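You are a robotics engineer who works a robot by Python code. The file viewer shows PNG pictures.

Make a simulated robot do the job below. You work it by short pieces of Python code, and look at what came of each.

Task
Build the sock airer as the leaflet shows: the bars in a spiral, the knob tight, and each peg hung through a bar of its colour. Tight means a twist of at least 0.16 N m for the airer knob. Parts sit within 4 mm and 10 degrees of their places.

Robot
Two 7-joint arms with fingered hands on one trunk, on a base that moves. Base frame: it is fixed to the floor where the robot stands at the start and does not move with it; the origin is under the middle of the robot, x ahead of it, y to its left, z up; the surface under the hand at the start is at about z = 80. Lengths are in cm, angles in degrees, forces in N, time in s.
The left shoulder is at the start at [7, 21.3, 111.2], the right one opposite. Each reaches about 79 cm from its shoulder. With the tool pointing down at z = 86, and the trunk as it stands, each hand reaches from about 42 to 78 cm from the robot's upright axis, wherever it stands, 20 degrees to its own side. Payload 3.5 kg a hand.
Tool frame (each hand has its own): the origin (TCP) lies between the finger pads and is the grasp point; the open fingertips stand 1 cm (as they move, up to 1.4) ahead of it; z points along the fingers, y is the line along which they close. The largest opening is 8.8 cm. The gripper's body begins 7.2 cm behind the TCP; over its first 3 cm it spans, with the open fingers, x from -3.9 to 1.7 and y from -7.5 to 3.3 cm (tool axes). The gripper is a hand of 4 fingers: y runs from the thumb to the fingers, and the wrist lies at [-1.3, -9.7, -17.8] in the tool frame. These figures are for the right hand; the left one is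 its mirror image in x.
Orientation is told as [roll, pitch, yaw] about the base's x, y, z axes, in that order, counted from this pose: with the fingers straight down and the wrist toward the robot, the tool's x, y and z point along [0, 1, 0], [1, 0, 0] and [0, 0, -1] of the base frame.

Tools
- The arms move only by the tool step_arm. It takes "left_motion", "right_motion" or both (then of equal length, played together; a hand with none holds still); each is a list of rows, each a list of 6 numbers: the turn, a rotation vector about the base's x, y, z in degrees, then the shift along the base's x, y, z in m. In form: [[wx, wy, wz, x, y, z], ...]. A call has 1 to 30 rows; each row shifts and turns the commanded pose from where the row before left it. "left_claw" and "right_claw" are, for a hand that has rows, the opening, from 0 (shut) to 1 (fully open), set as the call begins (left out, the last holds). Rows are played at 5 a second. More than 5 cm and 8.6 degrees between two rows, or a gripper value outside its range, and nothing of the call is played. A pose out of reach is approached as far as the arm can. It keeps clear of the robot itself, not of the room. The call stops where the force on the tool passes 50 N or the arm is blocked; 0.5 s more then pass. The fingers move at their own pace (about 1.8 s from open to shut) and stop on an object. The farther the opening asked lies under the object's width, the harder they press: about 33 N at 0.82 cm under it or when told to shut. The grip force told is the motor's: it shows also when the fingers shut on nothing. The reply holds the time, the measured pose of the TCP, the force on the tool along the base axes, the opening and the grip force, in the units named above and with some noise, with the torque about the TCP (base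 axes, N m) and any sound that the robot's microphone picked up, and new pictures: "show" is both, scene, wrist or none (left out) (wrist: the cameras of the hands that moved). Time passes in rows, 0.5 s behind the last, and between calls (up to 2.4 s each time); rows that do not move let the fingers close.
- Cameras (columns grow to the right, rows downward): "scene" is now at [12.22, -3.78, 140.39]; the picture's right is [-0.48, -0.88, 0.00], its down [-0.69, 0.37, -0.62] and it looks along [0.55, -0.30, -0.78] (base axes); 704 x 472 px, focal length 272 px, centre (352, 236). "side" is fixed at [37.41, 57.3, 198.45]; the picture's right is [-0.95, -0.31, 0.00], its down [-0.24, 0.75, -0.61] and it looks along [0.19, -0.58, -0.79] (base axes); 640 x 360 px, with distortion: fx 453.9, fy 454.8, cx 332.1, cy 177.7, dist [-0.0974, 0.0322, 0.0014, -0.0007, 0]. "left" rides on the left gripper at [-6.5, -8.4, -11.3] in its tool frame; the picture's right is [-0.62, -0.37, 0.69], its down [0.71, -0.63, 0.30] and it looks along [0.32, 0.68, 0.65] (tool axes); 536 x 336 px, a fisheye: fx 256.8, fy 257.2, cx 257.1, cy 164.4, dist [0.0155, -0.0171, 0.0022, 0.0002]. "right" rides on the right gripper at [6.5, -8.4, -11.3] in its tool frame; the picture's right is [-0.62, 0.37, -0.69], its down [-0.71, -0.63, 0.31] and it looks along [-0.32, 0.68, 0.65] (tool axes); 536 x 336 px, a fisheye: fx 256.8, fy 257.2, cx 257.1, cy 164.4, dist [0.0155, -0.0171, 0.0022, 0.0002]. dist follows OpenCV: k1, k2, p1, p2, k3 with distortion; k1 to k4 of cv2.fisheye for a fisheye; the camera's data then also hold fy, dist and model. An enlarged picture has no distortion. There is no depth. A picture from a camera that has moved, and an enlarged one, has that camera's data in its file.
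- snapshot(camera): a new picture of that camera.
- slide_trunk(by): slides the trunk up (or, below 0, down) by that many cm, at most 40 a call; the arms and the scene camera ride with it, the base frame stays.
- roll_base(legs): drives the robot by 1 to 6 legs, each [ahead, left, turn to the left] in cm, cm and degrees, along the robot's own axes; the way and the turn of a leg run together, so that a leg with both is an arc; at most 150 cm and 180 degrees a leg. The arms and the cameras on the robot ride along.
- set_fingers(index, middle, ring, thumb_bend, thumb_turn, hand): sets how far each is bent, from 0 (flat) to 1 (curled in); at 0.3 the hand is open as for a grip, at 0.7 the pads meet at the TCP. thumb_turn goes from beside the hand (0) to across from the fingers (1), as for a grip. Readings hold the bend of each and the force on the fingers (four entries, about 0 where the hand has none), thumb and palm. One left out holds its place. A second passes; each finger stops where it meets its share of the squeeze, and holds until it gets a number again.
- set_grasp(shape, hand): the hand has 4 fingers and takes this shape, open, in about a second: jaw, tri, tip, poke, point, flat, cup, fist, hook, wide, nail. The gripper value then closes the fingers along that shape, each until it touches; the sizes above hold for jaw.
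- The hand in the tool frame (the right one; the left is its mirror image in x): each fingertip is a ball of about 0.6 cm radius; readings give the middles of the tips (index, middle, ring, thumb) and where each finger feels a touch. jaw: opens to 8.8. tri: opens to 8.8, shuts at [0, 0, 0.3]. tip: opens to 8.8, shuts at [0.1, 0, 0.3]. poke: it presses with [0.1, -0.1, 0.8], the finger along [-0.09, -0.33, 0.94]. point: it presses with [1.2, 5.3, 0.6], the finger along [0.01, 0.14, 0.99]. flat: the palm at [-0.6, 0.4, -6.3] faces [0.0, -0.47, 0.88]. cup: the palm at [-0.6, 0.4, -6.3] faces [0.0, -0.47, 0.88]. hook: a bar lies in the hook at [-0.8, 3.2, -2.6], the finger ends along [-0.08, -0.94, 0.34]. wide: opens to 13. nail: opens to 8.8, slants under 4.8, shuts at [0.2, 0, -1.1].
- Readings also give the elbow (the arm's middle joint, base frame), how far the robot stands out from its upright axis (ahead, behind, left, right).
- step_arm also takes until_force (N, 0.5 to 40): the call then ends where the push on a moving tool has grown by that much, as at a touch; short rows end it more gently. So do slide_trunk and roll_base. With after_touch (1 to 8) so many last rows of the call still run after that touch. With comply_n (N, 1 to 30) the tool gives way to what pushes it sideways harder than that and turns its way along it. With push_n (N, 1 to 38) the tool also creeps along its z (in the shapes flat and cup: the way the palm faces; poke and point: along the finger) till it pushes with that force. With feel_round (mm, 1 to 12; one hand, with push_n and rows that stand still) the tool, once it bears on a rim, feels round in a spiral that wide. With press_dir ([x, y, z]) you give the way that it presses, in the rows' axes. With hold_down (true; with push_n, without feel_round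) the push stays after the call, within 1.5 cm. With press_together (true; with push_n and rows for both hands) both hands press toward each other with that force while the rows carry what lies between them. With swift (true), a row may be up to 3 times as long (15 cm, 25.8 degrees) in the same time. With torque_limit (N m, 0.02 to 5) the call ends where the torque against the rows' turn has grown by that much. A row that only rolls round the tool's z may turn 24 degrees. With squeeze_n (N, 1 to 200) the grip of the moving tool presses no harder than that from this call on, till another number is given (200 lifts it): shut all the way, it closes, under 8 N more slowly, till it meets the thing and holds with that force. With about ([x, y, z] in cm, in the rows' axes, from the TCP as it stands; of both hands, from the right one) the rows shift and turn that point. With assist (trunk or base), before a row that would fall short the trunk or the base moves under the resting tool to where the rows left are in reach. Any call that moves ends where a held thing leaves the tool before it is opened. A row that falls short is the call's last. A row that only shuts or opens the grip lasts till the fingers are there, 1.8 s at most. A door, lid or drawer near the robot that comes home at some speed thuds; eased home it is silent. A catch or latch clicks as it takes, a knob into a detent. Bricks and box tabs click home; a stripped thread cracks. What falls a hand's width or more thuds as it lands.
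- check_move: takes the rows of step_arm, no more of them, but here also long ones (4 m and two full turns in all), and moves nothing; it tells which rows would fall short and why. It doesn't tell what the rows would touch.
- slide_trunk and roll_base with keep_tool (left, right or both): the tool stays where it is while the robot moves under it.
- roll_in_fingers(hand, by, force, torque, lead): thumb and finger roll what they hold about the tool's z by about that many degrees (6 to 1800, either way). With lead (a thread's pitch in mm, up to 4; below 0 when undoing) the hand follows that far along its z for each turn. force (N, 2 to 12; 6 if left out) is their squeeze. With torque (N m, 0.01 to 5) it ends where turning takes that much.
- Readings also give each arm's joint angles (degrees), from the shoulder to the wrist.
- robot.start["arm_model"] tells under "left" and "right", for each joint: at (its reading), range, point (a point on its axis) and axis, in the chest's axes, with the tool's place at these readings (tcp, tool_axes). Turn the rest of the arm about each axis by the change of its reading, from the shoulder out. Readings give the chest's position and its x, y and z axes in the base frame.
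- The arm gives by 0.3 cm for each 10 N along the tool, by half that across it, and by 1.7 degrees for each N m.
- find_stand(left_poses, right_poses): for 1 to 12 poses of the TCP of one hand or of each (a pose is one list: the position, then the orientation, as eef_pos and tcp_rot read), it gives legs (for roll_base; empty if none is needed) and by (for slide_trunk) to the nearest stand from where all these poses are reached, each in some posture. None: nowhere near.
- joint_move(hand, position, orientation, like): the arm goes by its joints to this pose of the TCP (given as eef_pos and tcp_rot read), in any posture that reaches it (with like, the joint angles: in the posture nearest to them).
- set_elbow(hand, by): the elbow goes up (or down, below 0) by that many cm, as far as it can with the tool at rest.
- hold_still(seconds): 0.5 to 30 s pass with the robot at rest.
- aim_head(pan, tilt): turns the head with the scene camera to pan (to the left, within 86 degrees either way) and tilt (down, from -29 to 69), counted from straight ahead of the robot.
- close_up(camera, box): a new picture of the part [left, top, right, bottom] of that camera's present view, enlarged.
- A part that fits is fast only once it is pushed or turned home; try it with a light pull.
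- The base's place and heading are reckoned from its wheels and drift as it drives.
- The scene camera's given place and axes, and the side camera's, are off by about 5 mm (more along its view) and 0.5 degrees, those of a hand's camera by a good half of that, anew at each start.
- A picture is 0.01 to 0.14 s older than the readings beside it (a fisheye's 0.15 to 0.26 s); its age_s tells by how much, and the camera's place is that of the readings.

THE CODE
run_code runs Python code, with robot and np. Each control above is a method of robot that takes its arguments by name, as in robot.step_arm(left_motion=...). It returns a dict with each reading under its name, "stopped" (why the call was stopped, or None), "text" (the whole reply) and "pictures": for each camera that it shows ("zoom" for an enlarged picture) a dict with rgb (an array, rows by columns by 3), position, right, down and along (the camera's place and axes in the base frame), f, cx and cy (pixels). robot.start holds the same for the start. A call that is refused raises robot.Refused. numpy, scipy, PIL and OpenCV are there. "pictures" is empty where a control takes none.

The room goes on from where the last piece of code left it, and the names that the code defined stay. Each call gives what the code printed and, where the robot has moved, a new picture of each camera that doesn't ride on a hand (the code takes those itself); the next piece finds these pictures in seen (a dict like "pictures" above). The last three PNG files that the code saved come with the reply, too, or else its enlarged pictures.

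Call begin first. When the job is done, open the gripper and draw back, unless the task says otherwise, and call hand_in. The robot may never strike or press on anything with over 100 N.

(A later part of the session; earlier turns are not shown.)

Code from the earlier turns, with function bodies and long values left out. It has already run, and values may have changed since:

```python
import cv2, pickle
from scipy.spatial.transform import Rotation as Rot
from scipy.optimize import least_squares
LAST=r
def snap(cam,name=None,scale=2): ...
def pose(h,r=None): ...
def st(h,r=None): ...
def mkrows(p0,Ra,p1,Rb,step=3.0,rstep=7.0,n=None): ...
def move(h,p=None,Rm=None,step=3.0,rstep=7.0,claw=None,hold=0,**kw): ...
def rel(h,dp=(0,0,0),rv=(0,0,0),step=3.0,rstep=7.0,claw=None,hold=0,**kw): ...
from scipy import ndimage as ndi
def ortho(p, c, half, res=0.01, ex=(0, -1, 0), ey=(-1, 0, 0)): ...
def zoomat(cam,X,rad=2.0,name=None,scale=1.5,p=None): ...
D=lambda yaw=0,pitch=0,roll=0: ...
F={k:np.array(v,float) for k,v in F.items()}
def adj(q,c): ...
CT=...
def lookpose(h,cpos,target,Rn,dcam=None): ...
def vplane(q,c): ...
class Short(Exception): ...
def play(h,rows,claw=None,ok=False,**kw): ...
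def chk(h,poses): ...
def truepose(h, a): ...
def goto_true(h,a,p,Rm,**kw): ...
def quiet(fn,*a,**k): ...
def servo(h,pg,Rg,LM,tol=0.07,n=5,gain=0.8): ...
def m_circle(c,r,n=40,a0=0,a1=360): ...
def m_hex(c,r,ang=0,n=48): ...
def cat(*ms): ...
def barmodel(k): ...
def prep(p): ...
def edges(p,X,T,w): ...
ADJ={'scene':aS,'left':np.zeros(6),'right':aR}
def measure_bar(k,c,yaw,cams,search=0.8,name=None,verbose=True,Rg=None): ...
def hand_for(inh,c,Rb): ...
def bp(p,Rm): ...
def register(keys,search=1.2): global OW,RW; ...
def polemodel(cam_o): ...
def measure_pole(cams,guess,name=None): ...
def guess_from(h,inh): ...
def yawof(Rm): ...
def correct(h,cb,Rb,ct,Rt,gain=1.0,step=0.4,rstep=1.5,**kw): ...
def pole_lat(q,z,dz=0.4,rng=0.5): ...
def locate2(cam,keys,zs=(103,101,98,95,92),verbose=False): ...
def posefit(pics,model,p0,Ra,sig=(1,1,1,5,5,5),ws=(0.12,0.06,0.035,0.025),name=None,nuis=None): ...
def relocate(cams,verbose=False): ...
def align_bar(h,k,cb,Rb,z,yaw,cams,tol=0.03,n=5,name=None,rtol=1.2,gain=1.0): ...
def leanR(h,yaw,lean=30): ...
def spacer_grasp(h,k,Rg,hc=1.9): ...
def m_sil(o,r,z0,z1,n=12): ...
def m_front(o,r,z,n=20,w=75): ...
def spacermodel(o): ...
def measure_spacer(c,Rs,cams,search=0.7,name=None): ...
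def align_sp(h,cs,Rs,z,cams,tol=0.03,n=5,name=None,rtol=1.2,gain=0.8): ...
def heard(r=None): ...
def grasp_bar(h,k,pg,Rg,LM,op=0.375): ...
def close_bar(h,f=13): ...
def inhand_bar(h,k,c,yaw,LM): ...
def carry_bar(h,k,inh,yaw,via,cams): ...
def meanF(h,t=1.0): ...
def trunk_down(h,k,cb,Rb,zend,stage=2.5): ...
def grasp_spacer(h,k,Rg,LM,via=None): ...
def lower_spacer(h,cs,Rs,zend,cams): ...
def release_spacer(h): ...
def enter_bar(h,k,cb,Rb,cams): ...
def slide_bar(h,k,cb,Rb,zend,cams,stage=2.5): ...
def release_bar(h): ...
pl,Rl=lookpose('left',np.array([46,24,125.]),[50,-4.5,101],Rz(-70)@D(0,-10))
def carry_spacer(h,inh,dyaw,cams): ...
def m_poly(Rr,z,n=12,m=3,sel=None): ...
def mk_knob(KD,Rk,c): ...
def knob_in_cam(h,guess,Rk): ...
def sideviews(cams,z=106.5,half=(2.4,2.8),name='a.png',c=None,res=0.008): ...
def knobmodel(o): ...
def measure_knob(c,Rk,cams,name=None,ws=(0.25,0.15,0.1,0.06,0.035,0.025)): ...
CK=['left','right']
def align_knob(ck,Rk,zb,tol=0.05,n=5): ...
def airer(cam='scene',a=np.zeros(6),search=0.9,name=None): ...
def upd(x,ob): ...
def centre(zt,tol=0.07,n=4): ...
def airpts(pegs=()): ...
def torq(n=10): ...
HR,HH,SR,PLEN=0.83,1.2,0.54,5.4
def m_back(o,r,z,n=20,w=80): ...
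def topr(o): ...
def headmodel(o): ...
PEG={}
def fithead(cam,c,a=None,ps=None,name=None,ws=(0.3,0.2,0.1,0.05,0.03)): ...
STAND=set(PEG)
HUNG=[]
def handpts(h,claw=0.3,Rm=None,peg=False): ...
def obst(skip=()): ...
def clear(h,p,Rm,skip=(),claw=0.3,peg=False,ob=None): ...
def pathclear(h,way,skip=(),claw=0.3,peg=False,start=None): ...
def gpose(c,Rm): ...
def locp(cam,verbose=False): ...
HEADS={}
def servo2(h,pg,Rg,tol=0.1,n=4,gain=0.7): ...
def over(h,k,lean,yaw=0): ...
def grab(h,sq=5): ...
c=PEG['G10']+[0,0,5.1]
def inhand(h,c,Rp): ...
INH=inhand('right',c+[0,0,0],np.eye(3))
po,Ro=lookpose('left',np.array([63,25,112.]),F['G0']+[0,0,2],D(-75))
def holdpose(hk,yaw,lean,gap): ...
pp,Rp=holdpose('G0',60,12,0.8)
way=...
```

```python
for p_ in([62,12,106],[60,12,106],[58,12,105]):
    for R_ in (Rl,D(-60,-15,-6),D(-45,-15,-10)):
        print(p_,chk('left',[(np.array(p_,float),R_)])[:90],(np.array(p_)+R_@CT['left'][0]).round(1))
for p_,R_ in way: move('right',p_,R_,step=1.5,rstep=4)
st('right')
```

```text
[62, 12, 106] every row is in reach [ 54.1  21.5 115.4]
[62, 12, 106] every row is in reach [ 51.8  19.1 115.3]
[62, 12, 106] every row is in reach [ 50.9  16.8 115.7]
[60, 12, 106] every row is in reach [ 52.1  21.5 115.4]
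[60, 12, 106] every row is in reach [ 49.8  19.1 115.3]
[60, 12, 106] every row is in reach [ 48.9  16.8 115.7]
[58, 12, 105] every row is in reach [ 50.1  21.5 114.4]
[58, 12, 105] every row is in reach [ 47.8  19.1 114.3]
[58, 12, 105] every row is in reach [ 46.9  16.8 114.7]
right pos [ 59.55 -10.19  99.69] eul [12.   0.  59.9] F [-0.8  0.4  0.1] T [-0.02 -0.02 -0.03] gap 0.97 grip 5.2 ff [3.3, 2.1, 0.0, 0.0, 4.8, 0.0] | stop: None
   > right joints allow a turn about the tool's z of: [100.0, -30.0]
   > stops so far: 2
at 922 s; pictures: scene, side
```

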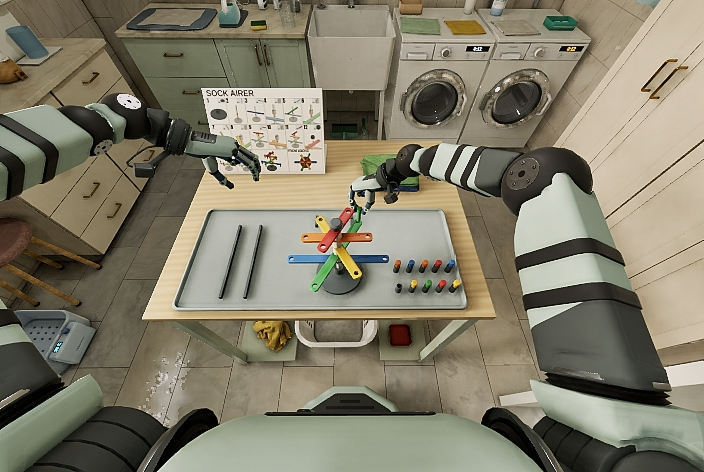

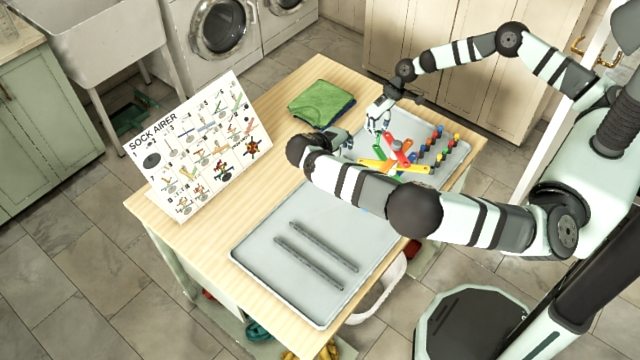

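```python
pl2,Rl2=np.array([61,12,106.]),D(-65,-15,-6)
move('left',pl2,Rl2,step=2,hold=3); st('left')
for cam in('left','right','scene'): locp(cam,True)
sideviews(['left','right','scene'],z=96,half=(2,4.5),name='a.png',c=F['G0'],res=0.01)
```

```text
left pos [ 61.01  11.87 106.13] eul [ -6.4 -15.  -65.2] F [ 0.5 -0.1  0.3] T [-0.   -0.02  0.02] gap 4.46 grip 0.0 ff [0.0, 0.0, 0.0, 0.0, 0.0, 0.1] | stop: None
   > left joints allow a turn about the tool's z of: [30.0, -150.0]
   > stops so far: 2
left ['O0', 'G0', 'Y0', 'Y2', 'R0'] [ 0.03 -0.02  0.04 -0.04  0.25 -0.02] cost 2.9
right ['O2', 'B2', 'G2', 'R0'] [ 0.04 -0.08 -0.06 -0.09  0.02 -0.06] cost 1.8
scene ['O0', 'O2', 'B0', 'B2', 'G0', 'G2', 'Y0', 'Y2', 'R0', 'R2', 'O00', 'R03', 'G12', 'R13', 'O02', 'B01', 'Y11', 'B04'] [ 0.   -0.02  0.   -0.02  0.01  0.02] cost 1.2
at 925 s; pictures: scene, side, a.png
```

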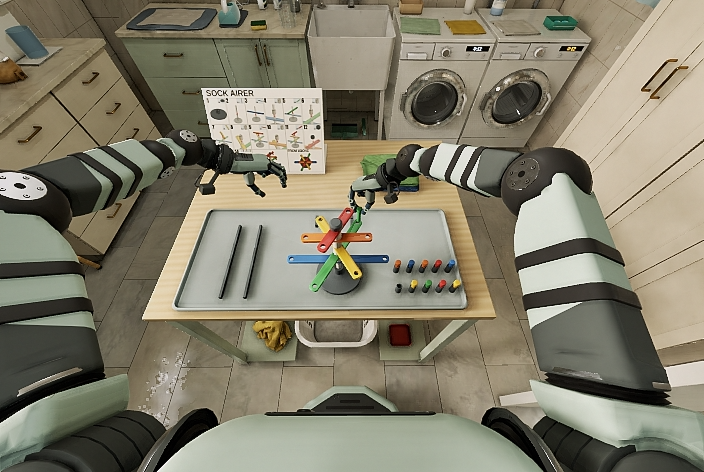

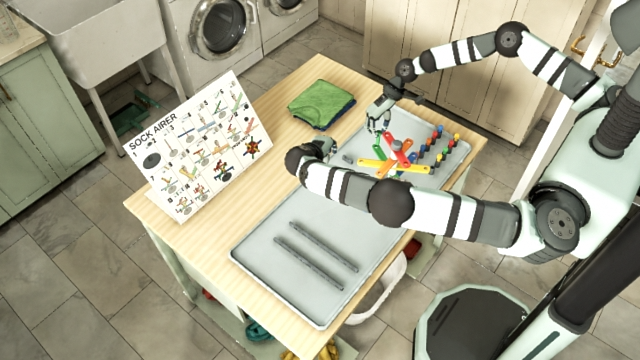

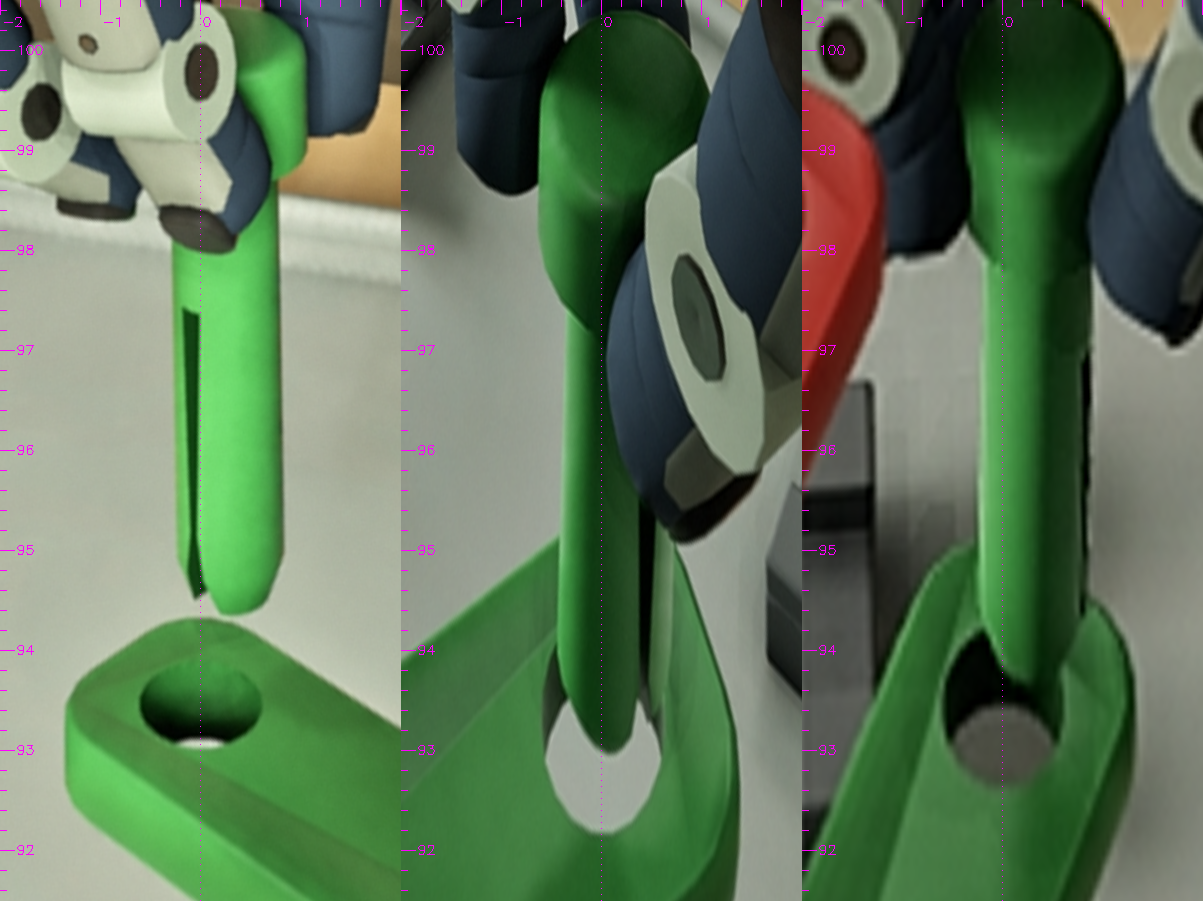

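```python
SR=0.535
def pegmodel(o):
    r,z=topr(o); return cat(m_back(o,r,z,10,65),m_sil(o,HR,-0.2,-HH+0.05,5),m_front(o,HR,-HH,8,65),m_sil(o,SR,-2.0,-4.9,16),m_front(o,0.38,-PLEN,8,55))
def pegscore(q,c,ax,rng=0.7):
    # coarse: lateral offset map of the shank in one picture
    X=c-ax*3.7; ex,d=vplane(q,X); res=0.02; hx=rng+0.9; hy=1.2
    im=ortho(q,X,(hx,hy),res,ex,-ax).astype(np.float32); g=cv2.GaussianBlur(im,(0,0),1.0); gx=cv2.Sobel(g,cv2.CV_32F,1,0)/8
    G=np.sqrt(np.linalg.norm(gx,axis=2)); H,W=G.shape; ys=np.arange(H); ts=np.arange(-rng,rng+1e-6,res); best=[]
    for sl in np.radians(np.arange(-6,6.1,1)):
        xs=(hx+ts[:,None]+sl*(ys[None]*res-hy))/res
        l=ndi.map_coordinates(G,[np.broadcast_to(ys,xs.shape),xs-SR/res],order=1).mean(1); r=ndi.map_coordinates(G,[np.broadcast_to(ys,xs.shape),xs+SR/res],order=1).mean(1)
        s=np.sqrt(l*r); best.append((s.max(),ts[s.argmax()],sl))
    s,t,sl=max(best); return s,t,sl,ex
def measure_peg(c,Rq,cams,hk=None,name='a.png',coarse=True,ws=(0.2,0.12,0.06,0.035,0.025),rng=0.6):
    pics=[adj(zoomat(cam,c-Rq[:,2]*3.0,rad=3.4),ADJ[cam]) for cam in cams]
    if coarse:
        sc=[pegscore(q,c,Rq[:,2],rng) for q in pics]; A=np.array([s[3][:2] for s in sc]); 
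        def sol(b,sg): return least_squares(lambda x:np.r_[(A@x-b)/sg[0],x/sg[1]],np.zeros(2),loss='soft_l1').x
        d=sol(np.array([s[1] for s in sc]),(0.04,0.6)); sl=sol(np.array([s[2] for s in sc]),(0.02,0.05))
        mid=c-Rq[:,2]*3.7+np.r_[d,0]; ax=Rq[:,2]-np.r_[sl,0]; ax/=np.linalg.norm(ax); c=mid+ax*3.7; Rq=Rot.from_rotvec(np.cross([0,0,1],ax)).as_matrix()
    c,Rq,inl,nu=posefit(pics,pegmodel,c,Rq,sig=(1,1,1,5,5,.01),ws=ws,name=name)
    rv=np.cross([0,0,1],Rq[:,2]); Rq=Rot.from_rotvec(rv).as_matrix()
    print('peg tip',(c-Rq[:,2]*PLEN-(F[hk] if hk else 0)),'tilt',np.degrees(rv)[:2].round(1),inl); return c,Rq
CP=['left','right','scene']
tp,tR=truepose('right',ADJ['right']); cp=tp+tR@INH[0]; print(cp-[0,0,PLEN]-F['G0'])
cp,Rq=measure_peg(cp,np.eye(3),CP,'G0')
```

```text
[-0.11  0.02  0.95]
peg tip [-0.25 -0.3   1.13] tilt [1.  1.3] l45/68 r32/68 s29/68
at 925 s; pictures: a.png
```

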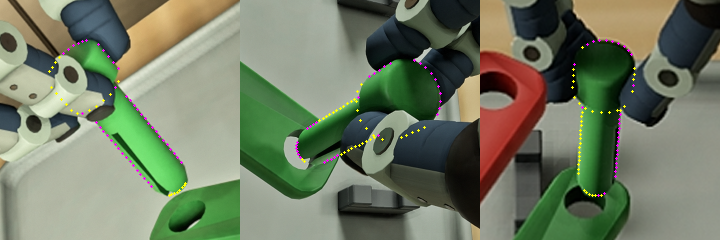

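```python
def align_peg(h,cp,Rq,hk,cams,gap,tol=0.045,n=5,ttol=1.5):
    ct=F[hk]+[0,0,gap]
    for i in range(n+1):
        tip=cp-Rq[:,2]*PLEN; e=ct-tip; er=np.degrees(np.cross(Rq[:,2],[0,0,1]))
        if np.linalg.norm(e[:2])<tol and abs(e[2])<0.17 and np.abs(er).max()<ttol: print('aligned',e,er); return cp,Rq,True
        if i==n: break
        Rt=np.eye(3) if np.abs(er).max()>1.0 else Rq
        g,Rg=correct(h,tip,Rq,ct,Rt,gain=0.7 if np.linalg.norm(e)<0.15 else 1,step=0.3,rstep=1.0,hold=3)
        for cam in cams: locp(cam)
        cp,Rq=measure_peg(g+Rg[:,2]*PLEN,Rg,cams,hk,rng=0.35)
    return cp,Rq,False
cp,Rq,ok=align_peg('right',cp,Rq,'G0',CP,0.35)
sideviews(CP,z=95.5,half=(1.6,3.5),name='b.png',c=F['G0'],res=0.01)
```

```text
peg tip [ 0.   -0.03  0.34] tilt [ 0.3 -0.1] l48/68 r31/68 s31/68
aligned [-0.    0.03  0.01] [-0.26  0.05  0.  ]
at 926 s; pictures: scene, side, a.png, b.png
```

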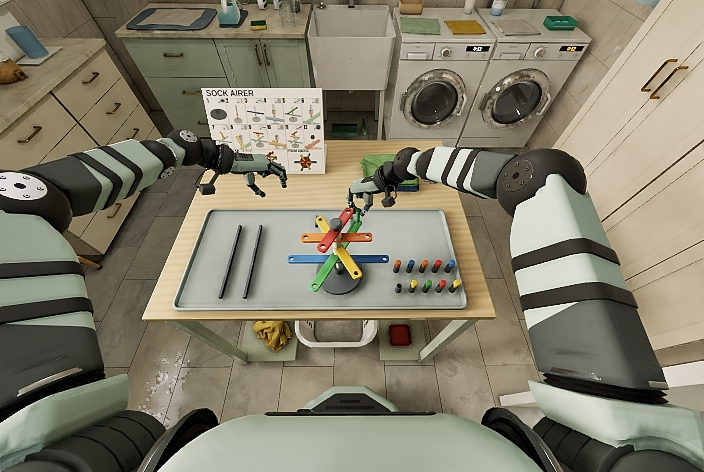

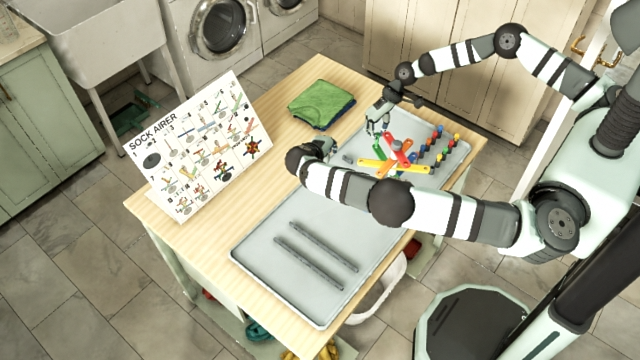

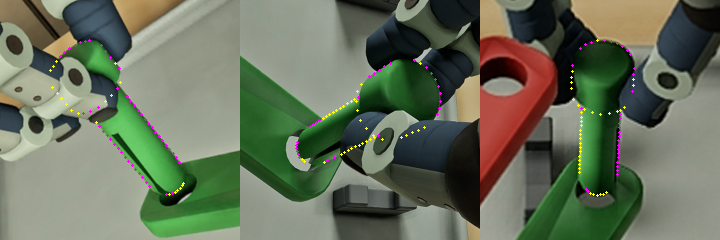

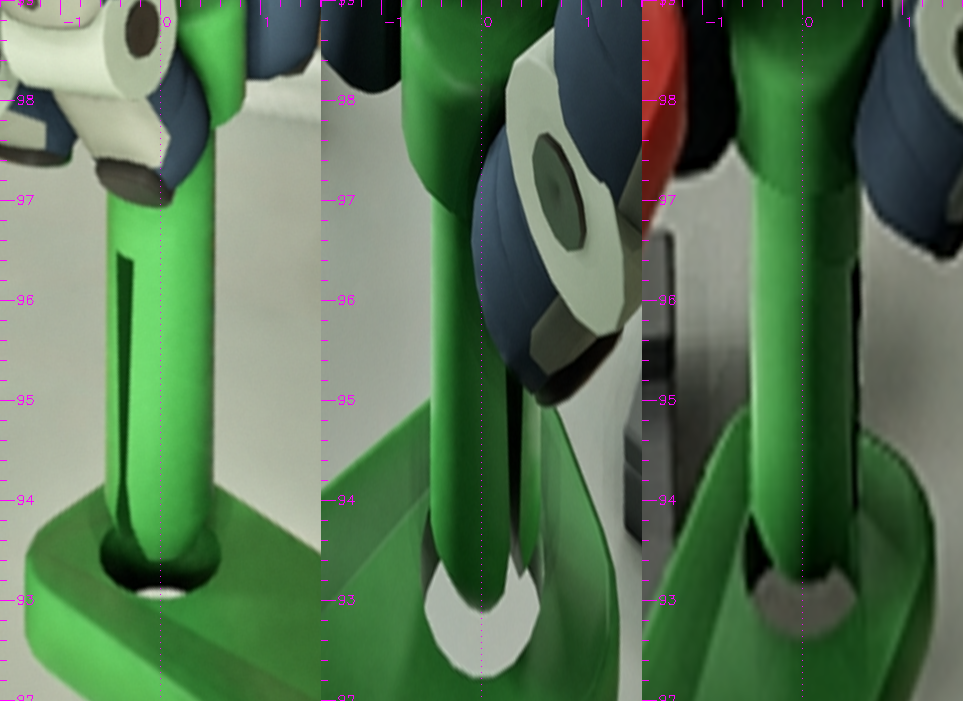

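```python
def insert(h,cp,hk,left=0.4):
    dz=cp[2]-HH-F[hk][2]-left; p0,_=pose(h)
    r=rel(h,(0,0,-1.2),step=0.15,until_force=2.5)
    if not r['stopped']: r=rel(h,(0,0,-(dz-1.2)),step=0.3,until_force=3,hold=0)
    st(h); d=pose(h)[0]-p0; print('went',d,'of',dz,meanF(h,1.0),heard()); return r['stopped'] is None,cp+d
ok,cp=insert('right',cp,'G0')
sideviews(CP,z=93,half=(2,3.8),name='b.png',c=F['G0'],res=0.01)
```

```text
right pos [ 59.85 -10.05  94.86] eul [10.4 -0.2 60.2] F [-0.1  0.7  0. ] T [-0.01 -0.01 -0.01] gap 0.99 grip 3.6 ff [1.5, 1.2, 0.1, 0.1, 2.7, 0.0] | stop: None
   > right joints allow a turn about the tool's z of: [100.0, -20.0]
   > stops so far: 2
went [ 0.03  0.08 -3.97] of 4.140185751146992 [-0.48  0.28  0.13] []
at 932 s; pictures: scene, side, b.png
```

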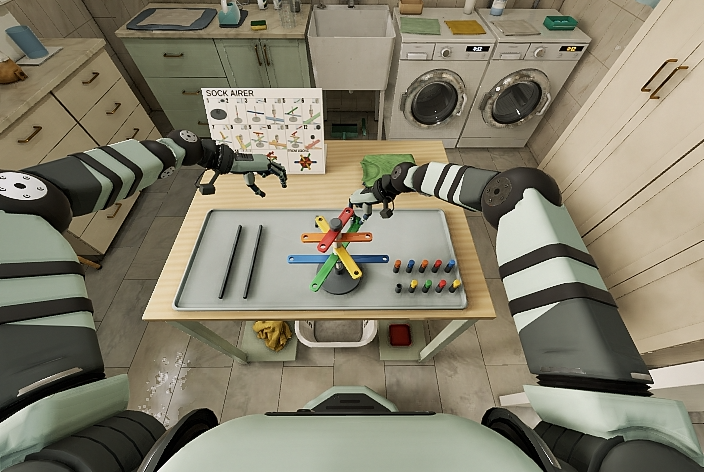

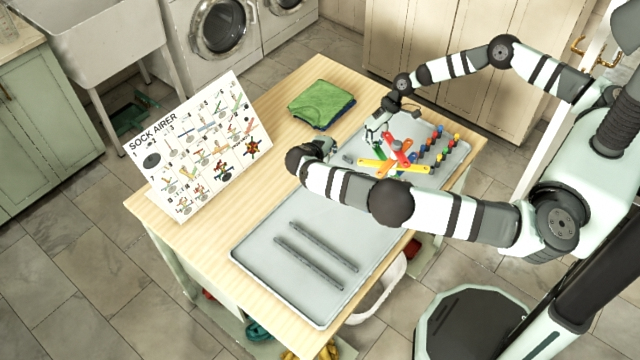

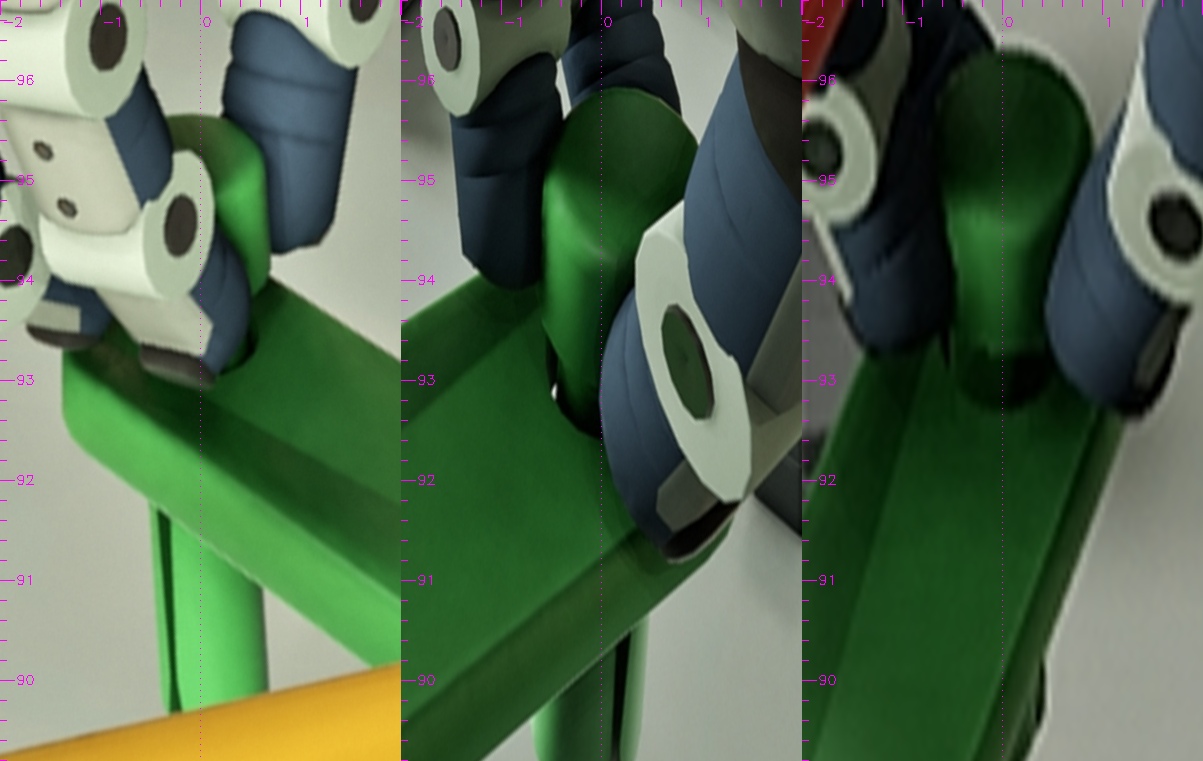

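```python
def release(h,hk,cams,up=3.0):
    rel(h,claw=0.30,hold=6); rel(h,(0,0,up),step=0.6,hold=2); st(h); print(heard())
    HUNG.append(hk); HEADS[hk]=F[hk]+[0,0,HH]
    for cam in cams: locp(cam)
    pics=[adj(zoomat(cam,HEADS[hk]-[0,0,.6],rad=2),ADJ[cam]) for cam in cams]
    c,Rq,inl,nu=posefit(pics,headmodel,HEADS[hk],np.eye(3),sig=(1,1,1,1,1,.01),ws=(0.2,0.12,0.06,0.035),name='a.png')
    print('head vs seated',c-HEADS[hk],inl)
    sideviews(cams,z=F[hk][2]-1,half=(1.8,3.8),name='b.png',c=F[hk],res=0.0125)
release('right','G0',CP)
```

```text
right pos [ 59.94 -10.11  97.59] eul [10.4 -0.2 60.2] F [0.3 0.3 0.1] T [ 0.02  0.01 -0.03] gap 2.73 grip 0.1 ff [0.0, 0.1, 0.0, 0.0, 0.1, 0.0] | stop: None
   > right joints allow a turn about the tool's z of: [100.0, -30.0]
   > stops so far: 2
[]
head vs seated [ 0.06 -0.04 -0.1 ] l30/48 r24/48 s27/48
at 936 s; pictures: scene, side, a.png, b.png
```

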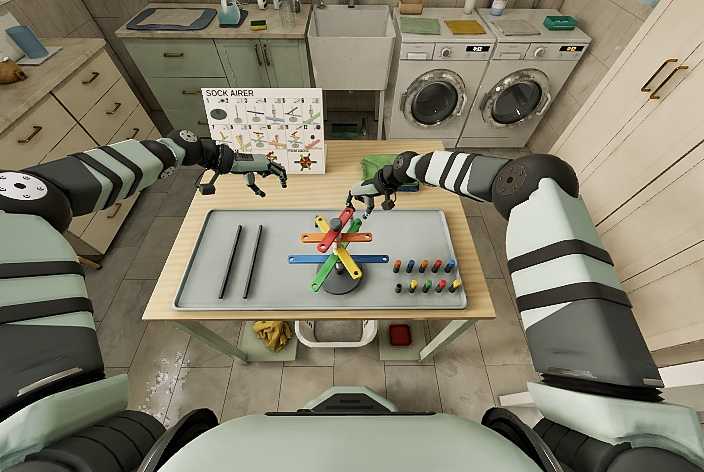

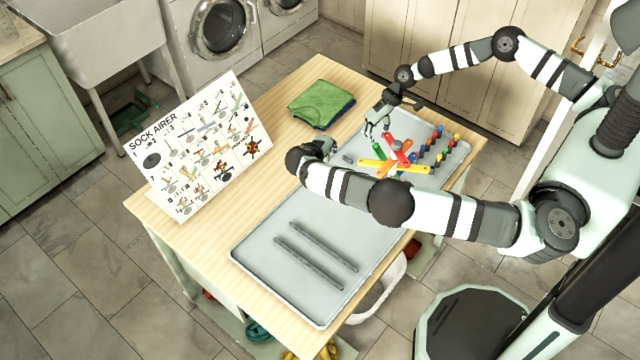

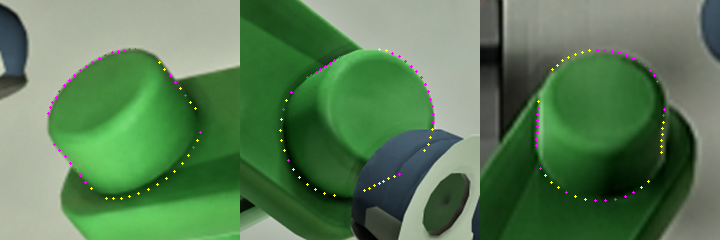

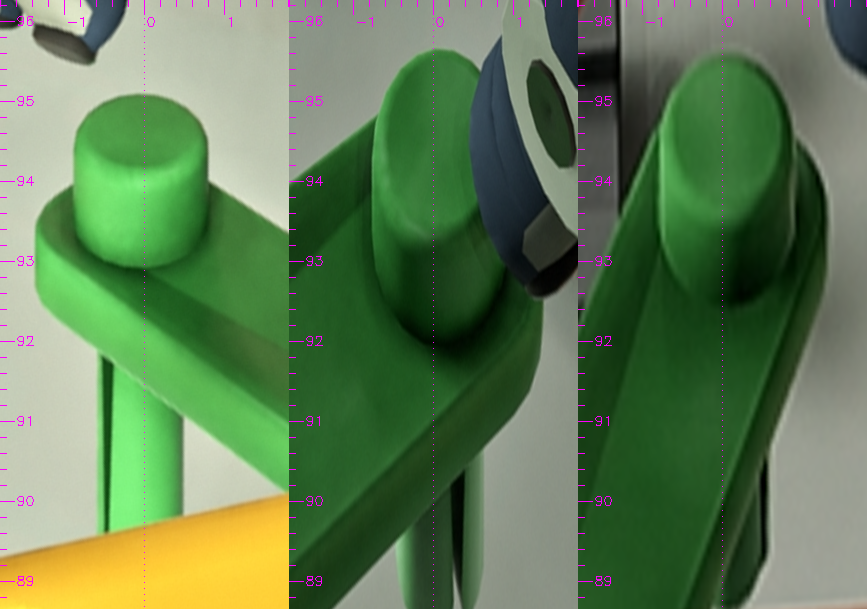

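```python
HEADS['G0']=HEADS['G0']+[0.04,-0.03,-0.05]
def go(h,way,peg=False,claw=0.3,minc=1.0,skip=(),step=1.5,rstep=4.5,hold=0):
    pc=pathclear(h,way,peg=peg,claw=claw,skip=skip); ck_=chk(h,way); print([(a,b) for a,b,_ in pc],ck_[:150])
    if min(a for a,_,_ in pc)<minc or 'every row' not in ck_: raise Short('path')
    p0,Ra=pose(h); rows=[]
    for p,Rm in way: rows+=mkrows(p0,Ra,p,Rm,step,rstep); p0,Ra=p,Rm
    play(h,rows+[[0]*6]*hold)
def pick(h,k,lean,yaw=0):
    global INH
    pg,Rg=over(h,k,lean,yaw); grab(h)
    t=LAST[h+'_touch']
    if any(t[i] is None for i in(0,1,3)): raise Short('touch')
    r=rel(h,(0,0,3.6),step=0.4,until_force=4)
    if r['stopped']: st(h); raise Short('lift')
    STAND.discard(k); rel(h,(0,0,2.5),step=0.5,hold=3); st(h); print(LAST[h+'_touch'],heard())
    locp(h); tp,tR=truepose(h,ADJ[h]); c=tp+tR@((PEG[k]-pg)@Rg)
    c,Rq=measure_peg(c,np.eye(3),[h],name='a.png',rng=0.4); INH=inhand(h,c,Rq); print('inhand',INH[0])
Rg=leanR('right',0,-15); pg=gpose(PEG['G12'],Rg)
p,R_=pose('right')
go('right',[(p+[1.5,-3,2.5],R_),(np.array([56,-22,101.]),leanR('right',40,5)),(np.array([45,-30,96.]),Rg)])
pick('right','G12',-15)
```

```text
[(2.0, 'pegG0'), (4.7, 'pegG0'), (8.4, 'O')] every row is in reach
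right ['O00', 'G12', 'B01', 'Y11'] [ 0.07  0.11  0.06 -0.05  0.02 -0.08] cost 2.4
right ['O00', 'G12', 'B01', 'Y11'] [-0.04  0.09  0.01 -0.04 -0.06 -0.15] cost 3.1
servo 0 err [0.01 0.11 0.04] rot [-0.02  0.16  0.15]
right pos [ 44.55 -29.95  85.64] eul [-14.9  -0.2  -0.1] F [ 0.2  0.4 -0.1] T [-0.02  0.02  0.02] gap 2.92 grip 0.1 ff [0.0, 0.1, 0.1, 0.1, 0.1, 0.0] | stop: None
   > right joints allow a turn about the tool's z of: [190.0, -210.0]
   > stops so far: 2
right pos [ 44.59 -29.98  85.63] eul [-15.   -0.2   0. ] F [-0.7  0.2 -0.3] T [ 0.   -0.03 -0.01] gap 1.23 grip 5.0 ff [2.2, 1.9, 0.0, 0.1, 4.2, 0.1] | stop: None
   > right joints allow a turn about the tool's z of: [190.0, -210.0]
   > stops so far: 2
[[0.59, 0.73, 0.29], [-0.55, 0.78, 0.17], None, [0.01, -0.85, 0.13]] [[0.77, 1.18, 0.27], [-0.84, 1.12, 0.23], [-2.06, -0.4, -5.34], [0.05, -1.22, 0.17]] [ 0.04 -0.06 -0.07]
right pos [ 44.58 -29.8   91.69] eul [-15.   -0.3   0. ] F [ 0.5  0.4 -0.4] T [ 0.   -0.01  0.02] gap 1.22 grip 4.8 ff [2.5, 2.0, 0.0, 0.1, 4.3, 0.0] | stop: None
   > right joints allow a turn about the tool's z of: [220.0, -190.0]
   > stops so far: 2
[[0.56, 0.76, 0.4], [-0.47, 0.81, 0.21], None, [0.09, -0.75, 0.28]] []
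peg tip [ 44.26 -30.17  86.56] tilt [-5.7 -2.2] r42/68
inhand [ 0.04 -0.43 -0.31]
at 954 s; pictures: scene, side, a.png
```

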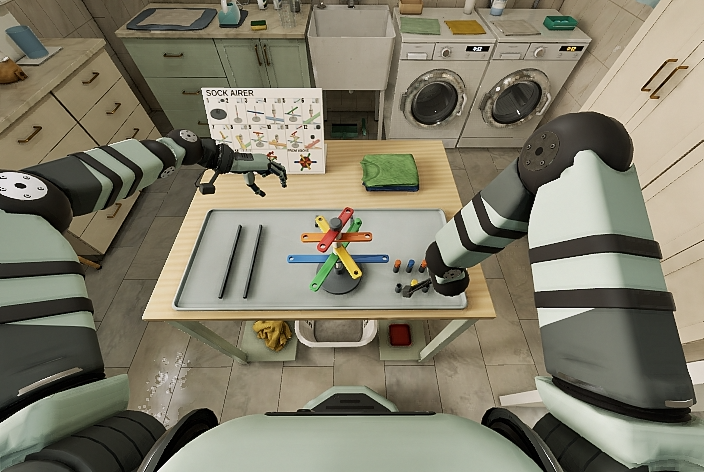

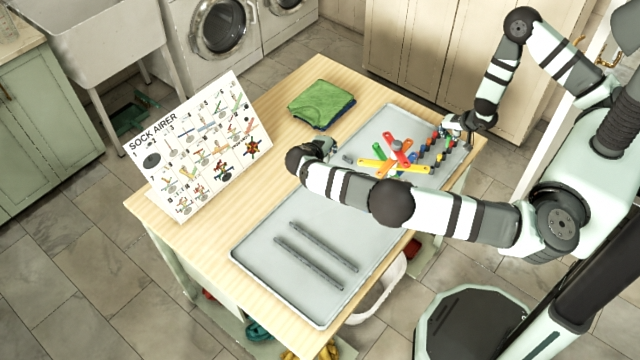

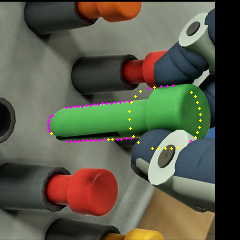

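```python
INH=((PEG['G12']-pg)@Rg,Rg.T); print(INH[0])
pl3=np.array([51,19,105.]); go('left',[(pl3,Rl2)],claw=0.5,hold=2)
pp,Rp=holdpose('G2',55,-15,1.0)
go('right',[(np.array([43,-28,104.]),leanR('right',15,-15)),(np.array([37,-12,106.]),leanR('right',50,-15)),(np.array([36.5,1,104.]),Rp),(pp+[-1.5,0.9,0.8],Rp),(pp,Rp)],peg=True,claw=0.15,minc=0.8,hold=3)
st('right')
def firstlook(h,hk,cams):
    for cam in cams: locp(cam,True)
    tp,tR=truepose(h,ADJ[h]); c=tp+tR@INH[0]
    c,Rq=measure_peg(c,np.eye(3),cams,hk,rng=0.7)
    sideviews(cams,z=F[hk][2]+2.8,half=(1.8,4.2),name='b.png',c=F[hk],res=0.0125); return c,Rq
cp,Rq=firstlook('right','G2',CP)
```

```text
[-0.1   0.   -0.09]
[(10.4, 'O')] every row is in reach
[(2.6, 'Y11'), (5.6, 'Y'), (4.4, 'Y'), (1.8, 'G'), (1.0, 'G')] every row is in reach
right pos [39.93  0.99 99.87] eul [-14.8   0.2  55.5] F [ 0.2 -0.6  0.3] T [-0.01  0.03 -0.01] gap 1.06 grip 5.7 ff [2.6, 2.7, 0.0, 0.0, 4.1, 0.0] | stop: None
   > right joints allow a turn about the tool's z of: [10.0, -100.0]
   > stops so far: 2
left ['O0', 'B0', 'G2', 'Y0', 'R0', 'R2', 'R03', 'B04', 'hG0'] [-0.08  0.01  0.15 -0.07  0.03  0.11] cost 5.2
right ['B0', 'G2', 'R2'] [ 0.   -0.31  0.06  0.   -0.02  0.  ] cost 3.7
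scene ['O0', 'Y0', 'R0', 'O00', 'R03', 'R13', 'O02', 'B01', 'Y11'] [ 0.01 -0.   -0.   -0.01 -0.    0.02] cost 0.4
peg tip [ 0.   -0.23  1.25] tilt [-2.4 -2.3] l39/68 r47/68 s13/68
at 964 s; pictures: scene, side, a.png, b.png
```

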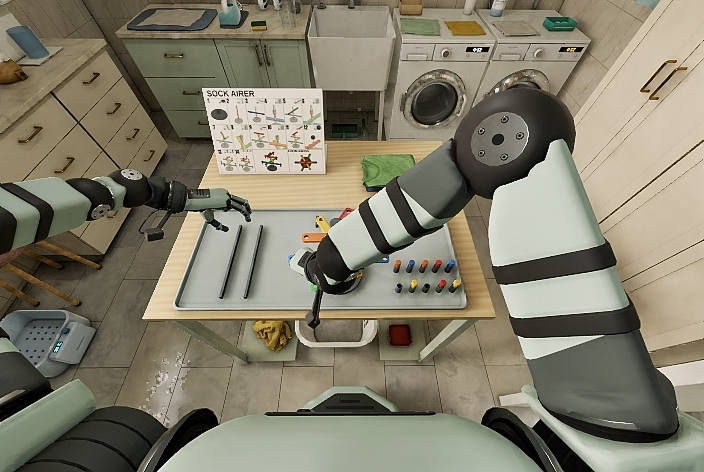

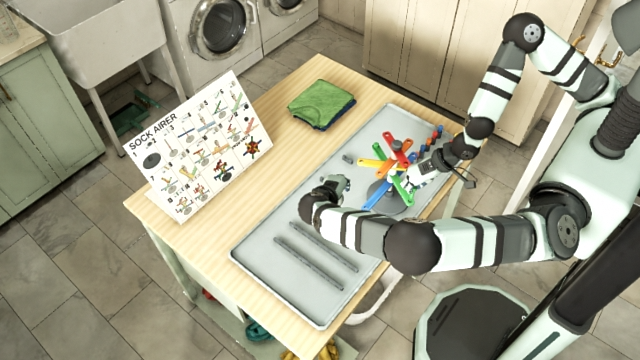

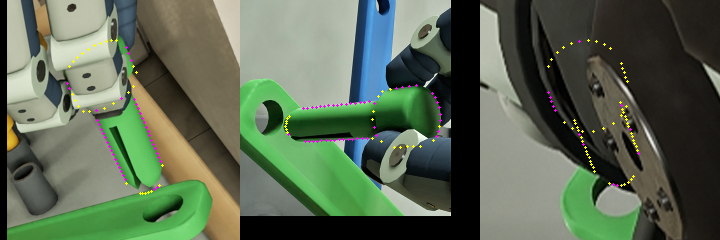

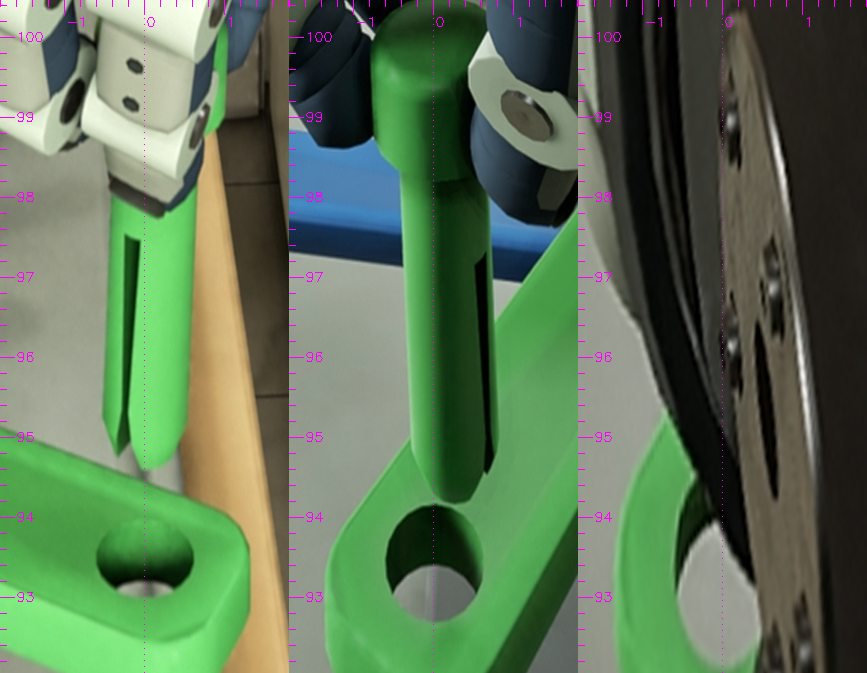

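```python
cp,Rq=measure_peg(cp,Rq,CK,'G2',rng=0.3)
cp,Rq,ok=align_peg('right',cp,Rq,'G2',CK,0.35); st('right')
sideviews(CK,z=F['G2'][2]+2,half=(1.6,3.5),name='b.png',c=F['G2'],res=0.01)
```

```text
peg tip [-0.01 -0.27  1.41] tilt [-2.  -2.3] l47/68 r41/68
peg tip [ 0.05 -0.18  0.42] tilt [-0.3 -0.6] l42/68 r38/68
peg tip [-0.07  0.    0.36] tilt [-1.  -0.2] l38/68 r40/68
peg tip [-0.06 -0.04  0.31] tilt [-1.3  0. ] l45/68 r41/68
peg tip [0.07 0.02 0.44] tilt [-0.2 -0. ] l39/68 r40/68
peg tip [ 0.07 -0.01  0.44] tilt [-0.4 -0.1] l36/68 r43/68
right pos [40.21  1.09 98.75] eul [-11.2  -0.8  55.4] F [ 0.2  0.2 -0.1] T [-0.   -0.02  0.03] gap 1.15 grip 5.2 ff [2.7, 1.9, 0.0, 0.0, 4.0, 0.0] | stop: None
   > right joints allow a turn about the tool's z of: [20.0, -100.0]
   > stops so far: 2
at 969 s; pictures: scene, side, a.png, b.png
```

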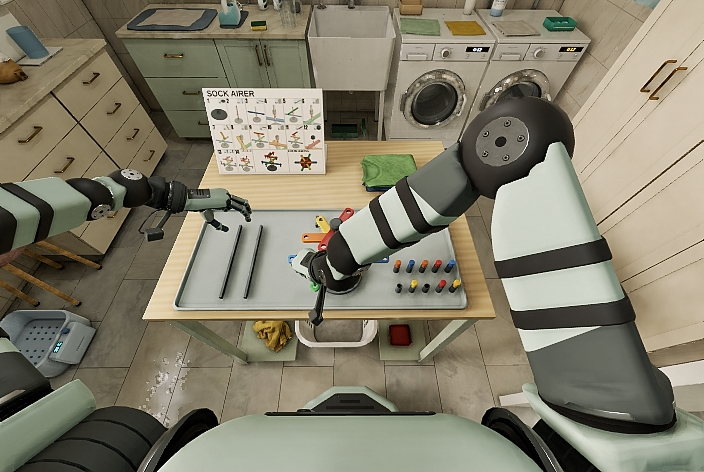

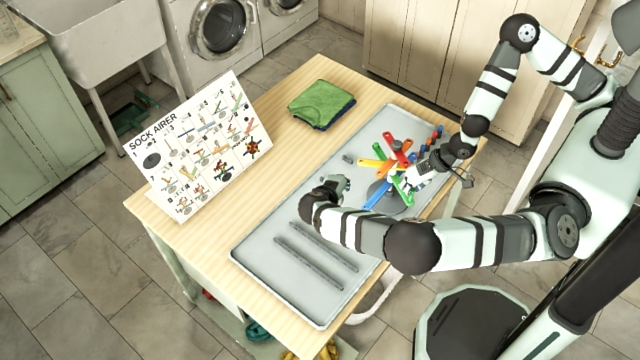

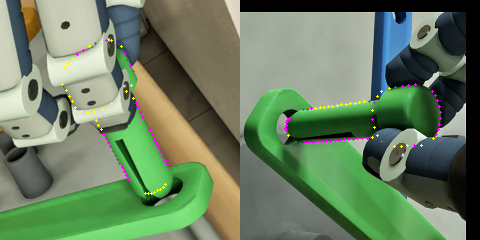

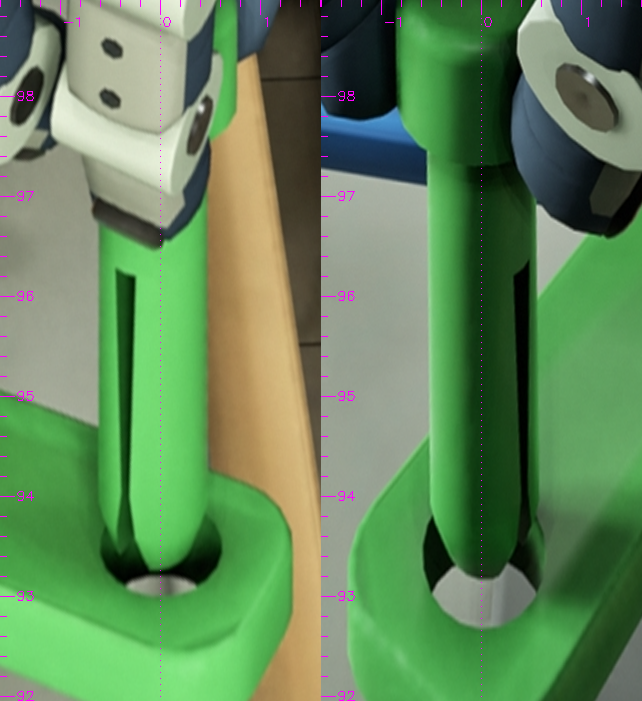

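```python
p,R_=pose('right'); print(pathclear('right',[(p-[0,0,4.2],R_)],skip=['G'],claw=0.3))
def insert(h,cp,Rq,hk,left=0.45):
    dz=cp[2]-HH-F[hk][2]-left; p0,_=pose(h); e=(F[hk]-(cp-Rq[:,2]*PLEN))*[1,1,0]
    r=rel(h,e+[0,0,-0.3],step=0.15,until_force=2.5)
    if not r['stopped']: r=rel(h,(0,0,-0.9),step=0.15,until_force=2.5)
    if not r['stopped']: r=rel(h,(0,0,-(dz-1.2)),step=0.3,until_force=3)
    st(h); d=pose(h)[0]-p0; print('went',d,'of',dz,meanF(h,1.0),heard()); return r['stopped'] is None,cp+d
ok,cp=insert('right',cp,Rq,'G2')
if ok: release('right','G2',CK)
else: sideviews(CK,z=F['G2'][2]+1,half=(1.6,3.5),name='b.png',c=F['G2'],res=0.01)
```

```text
[(1.5, 'R', [-2.8, 2.5, -4.5])]
right pos [40.12  0.91 94.67] eul [-11.2  -0.8  55.4] F [-0.  -0.8  0.2] T [-0.05  0.01 -0.02] gap 1.06 grip 5.2 ff [2.5, 1.7, 0.1, 0.0, 3.4, 0.0] | stop: None
   > right joints allow a turn about the tool's z of: [30.0, -90.0]
   > stops so far: 2
went [-0.09 -0.17 -4.08] of 4.193720370060421 [ 0.02  0.23 -0.06] []
right pos [40.19  1.12 97.51] eul [-11.2  -0.8  55.4] F [0.2 0.2 0. ] T [ 0.01 -0.02 -0.02] gap 2.71 grip 0.1 ff [0.1, 0.0, 0.0, 0.0, 0.2, 0.0] | stop: None
   > right joints allow a turn about the tool's z of: [20.0, -100.0]
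   > stops so far: 2
[]
head vs seated [-0.03  0.01  0.04] l27/48 r34/48
at 980 s; pictures: scene, side, a.png, b.png
```

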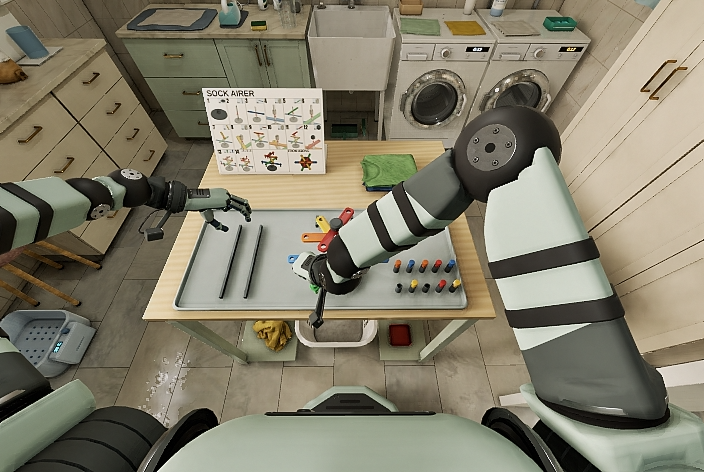

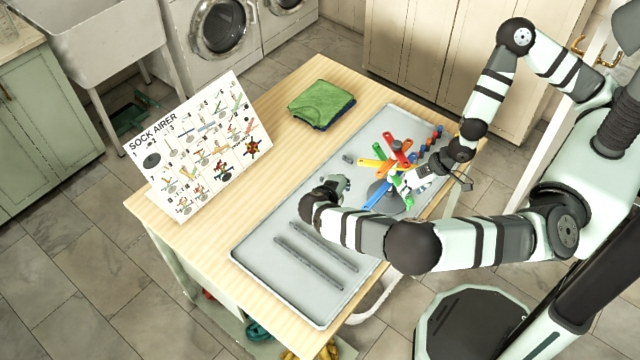

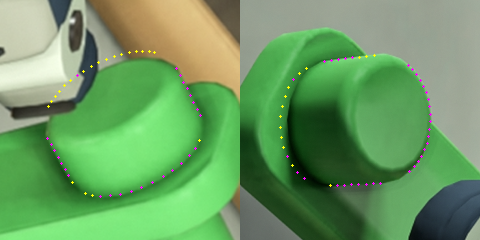

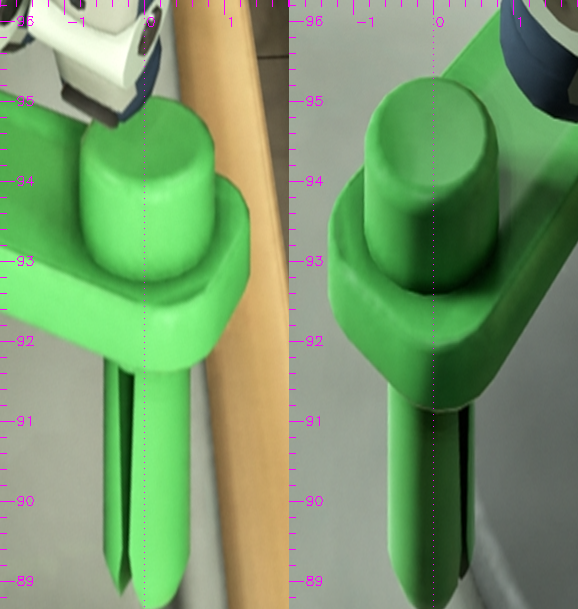

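```python
def pick(h,k,lean,yaw=0):
    global INH
    pg,Rg=over(h,k,lean,yaw); grab(h)
    t=LAST[h+'_touch']
    if any(t[i] is None for i in(0,1,3)): raise Short('touch')
    r=rel(h,(0,0,3.6),step=0.4,until_force=4)
    if r['stopped']: st(h); raise Short('lift')
    STAND.discard(k); rel(h,(0,0,2.5),step=0.5,hold=3); print(LAST[h+'_touch'],LAST[h+'_finger_gap'],heard())
    INH=((PEG[k]-pg)@Rg,Rg.T); p,R_=pose(h); zoomat(h,p-[0,0,2.5],rad=4,name='a.png',scale=0.8)
def sight(cpos,hk,other=None):
    B,nm=obst([hk[0]]); out=[]
    for z in(0,2,4):
        X=F[hk]+[0,0,z]; u=X-cpos; L=np.linalg.norm(u); u/=L; t=np.clip((B-cpos)@u,0,L); d=np.linalg.norm(B-cpos-t[:,None]*u,axis=1).min()
        if other is not None and z<3:
            A,r=handpts(other[0],0.15); W=other[1]+A@other[2].T; t=np.clip((W-cpos)@u,0,L); d=min(d,(np.linalg.norm(W-cpos-t[:,None]*u,axis=1)-r).min())
        out.append(d)
    return min(out)
Rg=leanR('right',0,12); p,R_=pose('right')
go('right',[(p+[-3,1.5,1.5],R_),(np.array([36,1,104.]),R_),(np.array([37,-14,105.]),leanR('right',45,0)),(np.array([46,-26,100.]),leanR('right',10,12)),(np.array([51,-26,94.]),Rg)])
pick('right','B01',12)
for yaw in(0,15,30):
    pp,Rp=holdpose('B2',yaw,12,0.5)
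    print(yaw,'scene',round(sight(snap('scene')['position'],'B2',('right',pp,Rp)),1),clear('right',pp-[0,0,4.3],Rp,['B']))
pp,Rp=holdpose('B2',0,12,0.5)
for z in(104,108,113,120):
    print(z,[(x,round(sight(np.array([x,22,z]),'B2',('right',pp,Rp)),1)) for x in(25,30,35,40,55,60,65)])
```

```text
[(1.8, 'R'), (4.0, 'pegG2'), (4.4, 'R'), (7.0, 'Y'), (6.9, 'B01')] every row is in reach
right ['B2', 'O00', 'R03', 'B01', 'Y11', 'B04'] [-0.02  0.06  0.01 -0.01 -0.01 -0.05] cost 2.6
right ['B2', 'O00', 'R03', 'B01', 'Y11', 'B04'] [ 0.09  0.21 -0.05 -0.06  0.02 -0.03] cost 4.8
servo 1 err [-0.08  0.09  0.04] rot [-0.28 -0.24  0.12]
right pos [ 51.06 -26.17  85.73] eul [12.3  0.2 -0.2] F [0.1 0.4 0.5] T [ 0.01  0.01 -0.03] gap 2.99 grip 0.1 ff [0.1, 0.0, 0.0, 0.0, 0.1, 0.0] | stop: None
   > right joints allow a turn about the tool's z of: [110.0, -240.0]
   > stops so far: 2
right pos [ 51.06 -26.16  85.74] eul [12.3  0.2 -0.2] F [-0.6 -0.4 -0.3] T [ 0.01 -0.03  0.01] gap 0.64 grip 4.8 ff [4.1, 1.6, 0.1, 0.0, 5.7, 0.1] | stop: None
   > right joints allow a turn about the tool's z of: [110.0, -240.0]
   > stops so far: 2
[[0.58, 0.71, 0.48], [-0.38, 0.61, 0.38], None, [-0.02, -0.83, 0.3]] [[0.82, 1.0, 0.36], [-0.68, 0.97, 0.35], [-2.1, -0.32, -5.21], [0.02, -1.29, 0.36]] [ 0.07 -0.13  0.38]
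[[0.66, 0.68, 0.36], [-0.36, 0.54, 0.44], None, [0.16, -0.88, 0.3]] 0.77 []
0 scene -0.5 (4.2, 'O', [0.9, -1.2, -8.2])
15 scene -1.4 (3.7, 'O', [1.0, 2.3, -7.5])
30 scene 0.6 (3.1, 'O', [1.0, 2.3, -7.5])
104 [(25, np.float64(0.1)), (30, np.float64(0.2)), (35, np.float64(0.1)), (40, np.float64(0.1)), (55, np.float64(0.0)), (60, np.float64(0.0)), (65, np.float64(0.2))]
108 [(25, np.float64(0.2)), (30, np.float64(0.1)), (35, np.float64(0.2)), (40, np.float64(0.1)), (55, np.float64(0.0)), (60, np.float64(0.2)), (65, np.float64(0.3))]
113 [(25, np.float64(0.2)), (30, np.float64(0.1)), (35, np.float64(0.1)), (40, np.float64(0.2)), (55, np.float64(0.0)), (60, np.float64(0.6)), (65, np.float64(1.2))]
120 [(25, np.float64(0.1)), (30, np.float64(0.3)), (35, np.float64(0.1)), (40, np.float64(0.3)), (55, np.float64(0.0)), (60, np.float64(1.0)), (65, np.float64(1.5))]
at 1001 s; pictures: scene, side, a.png
```

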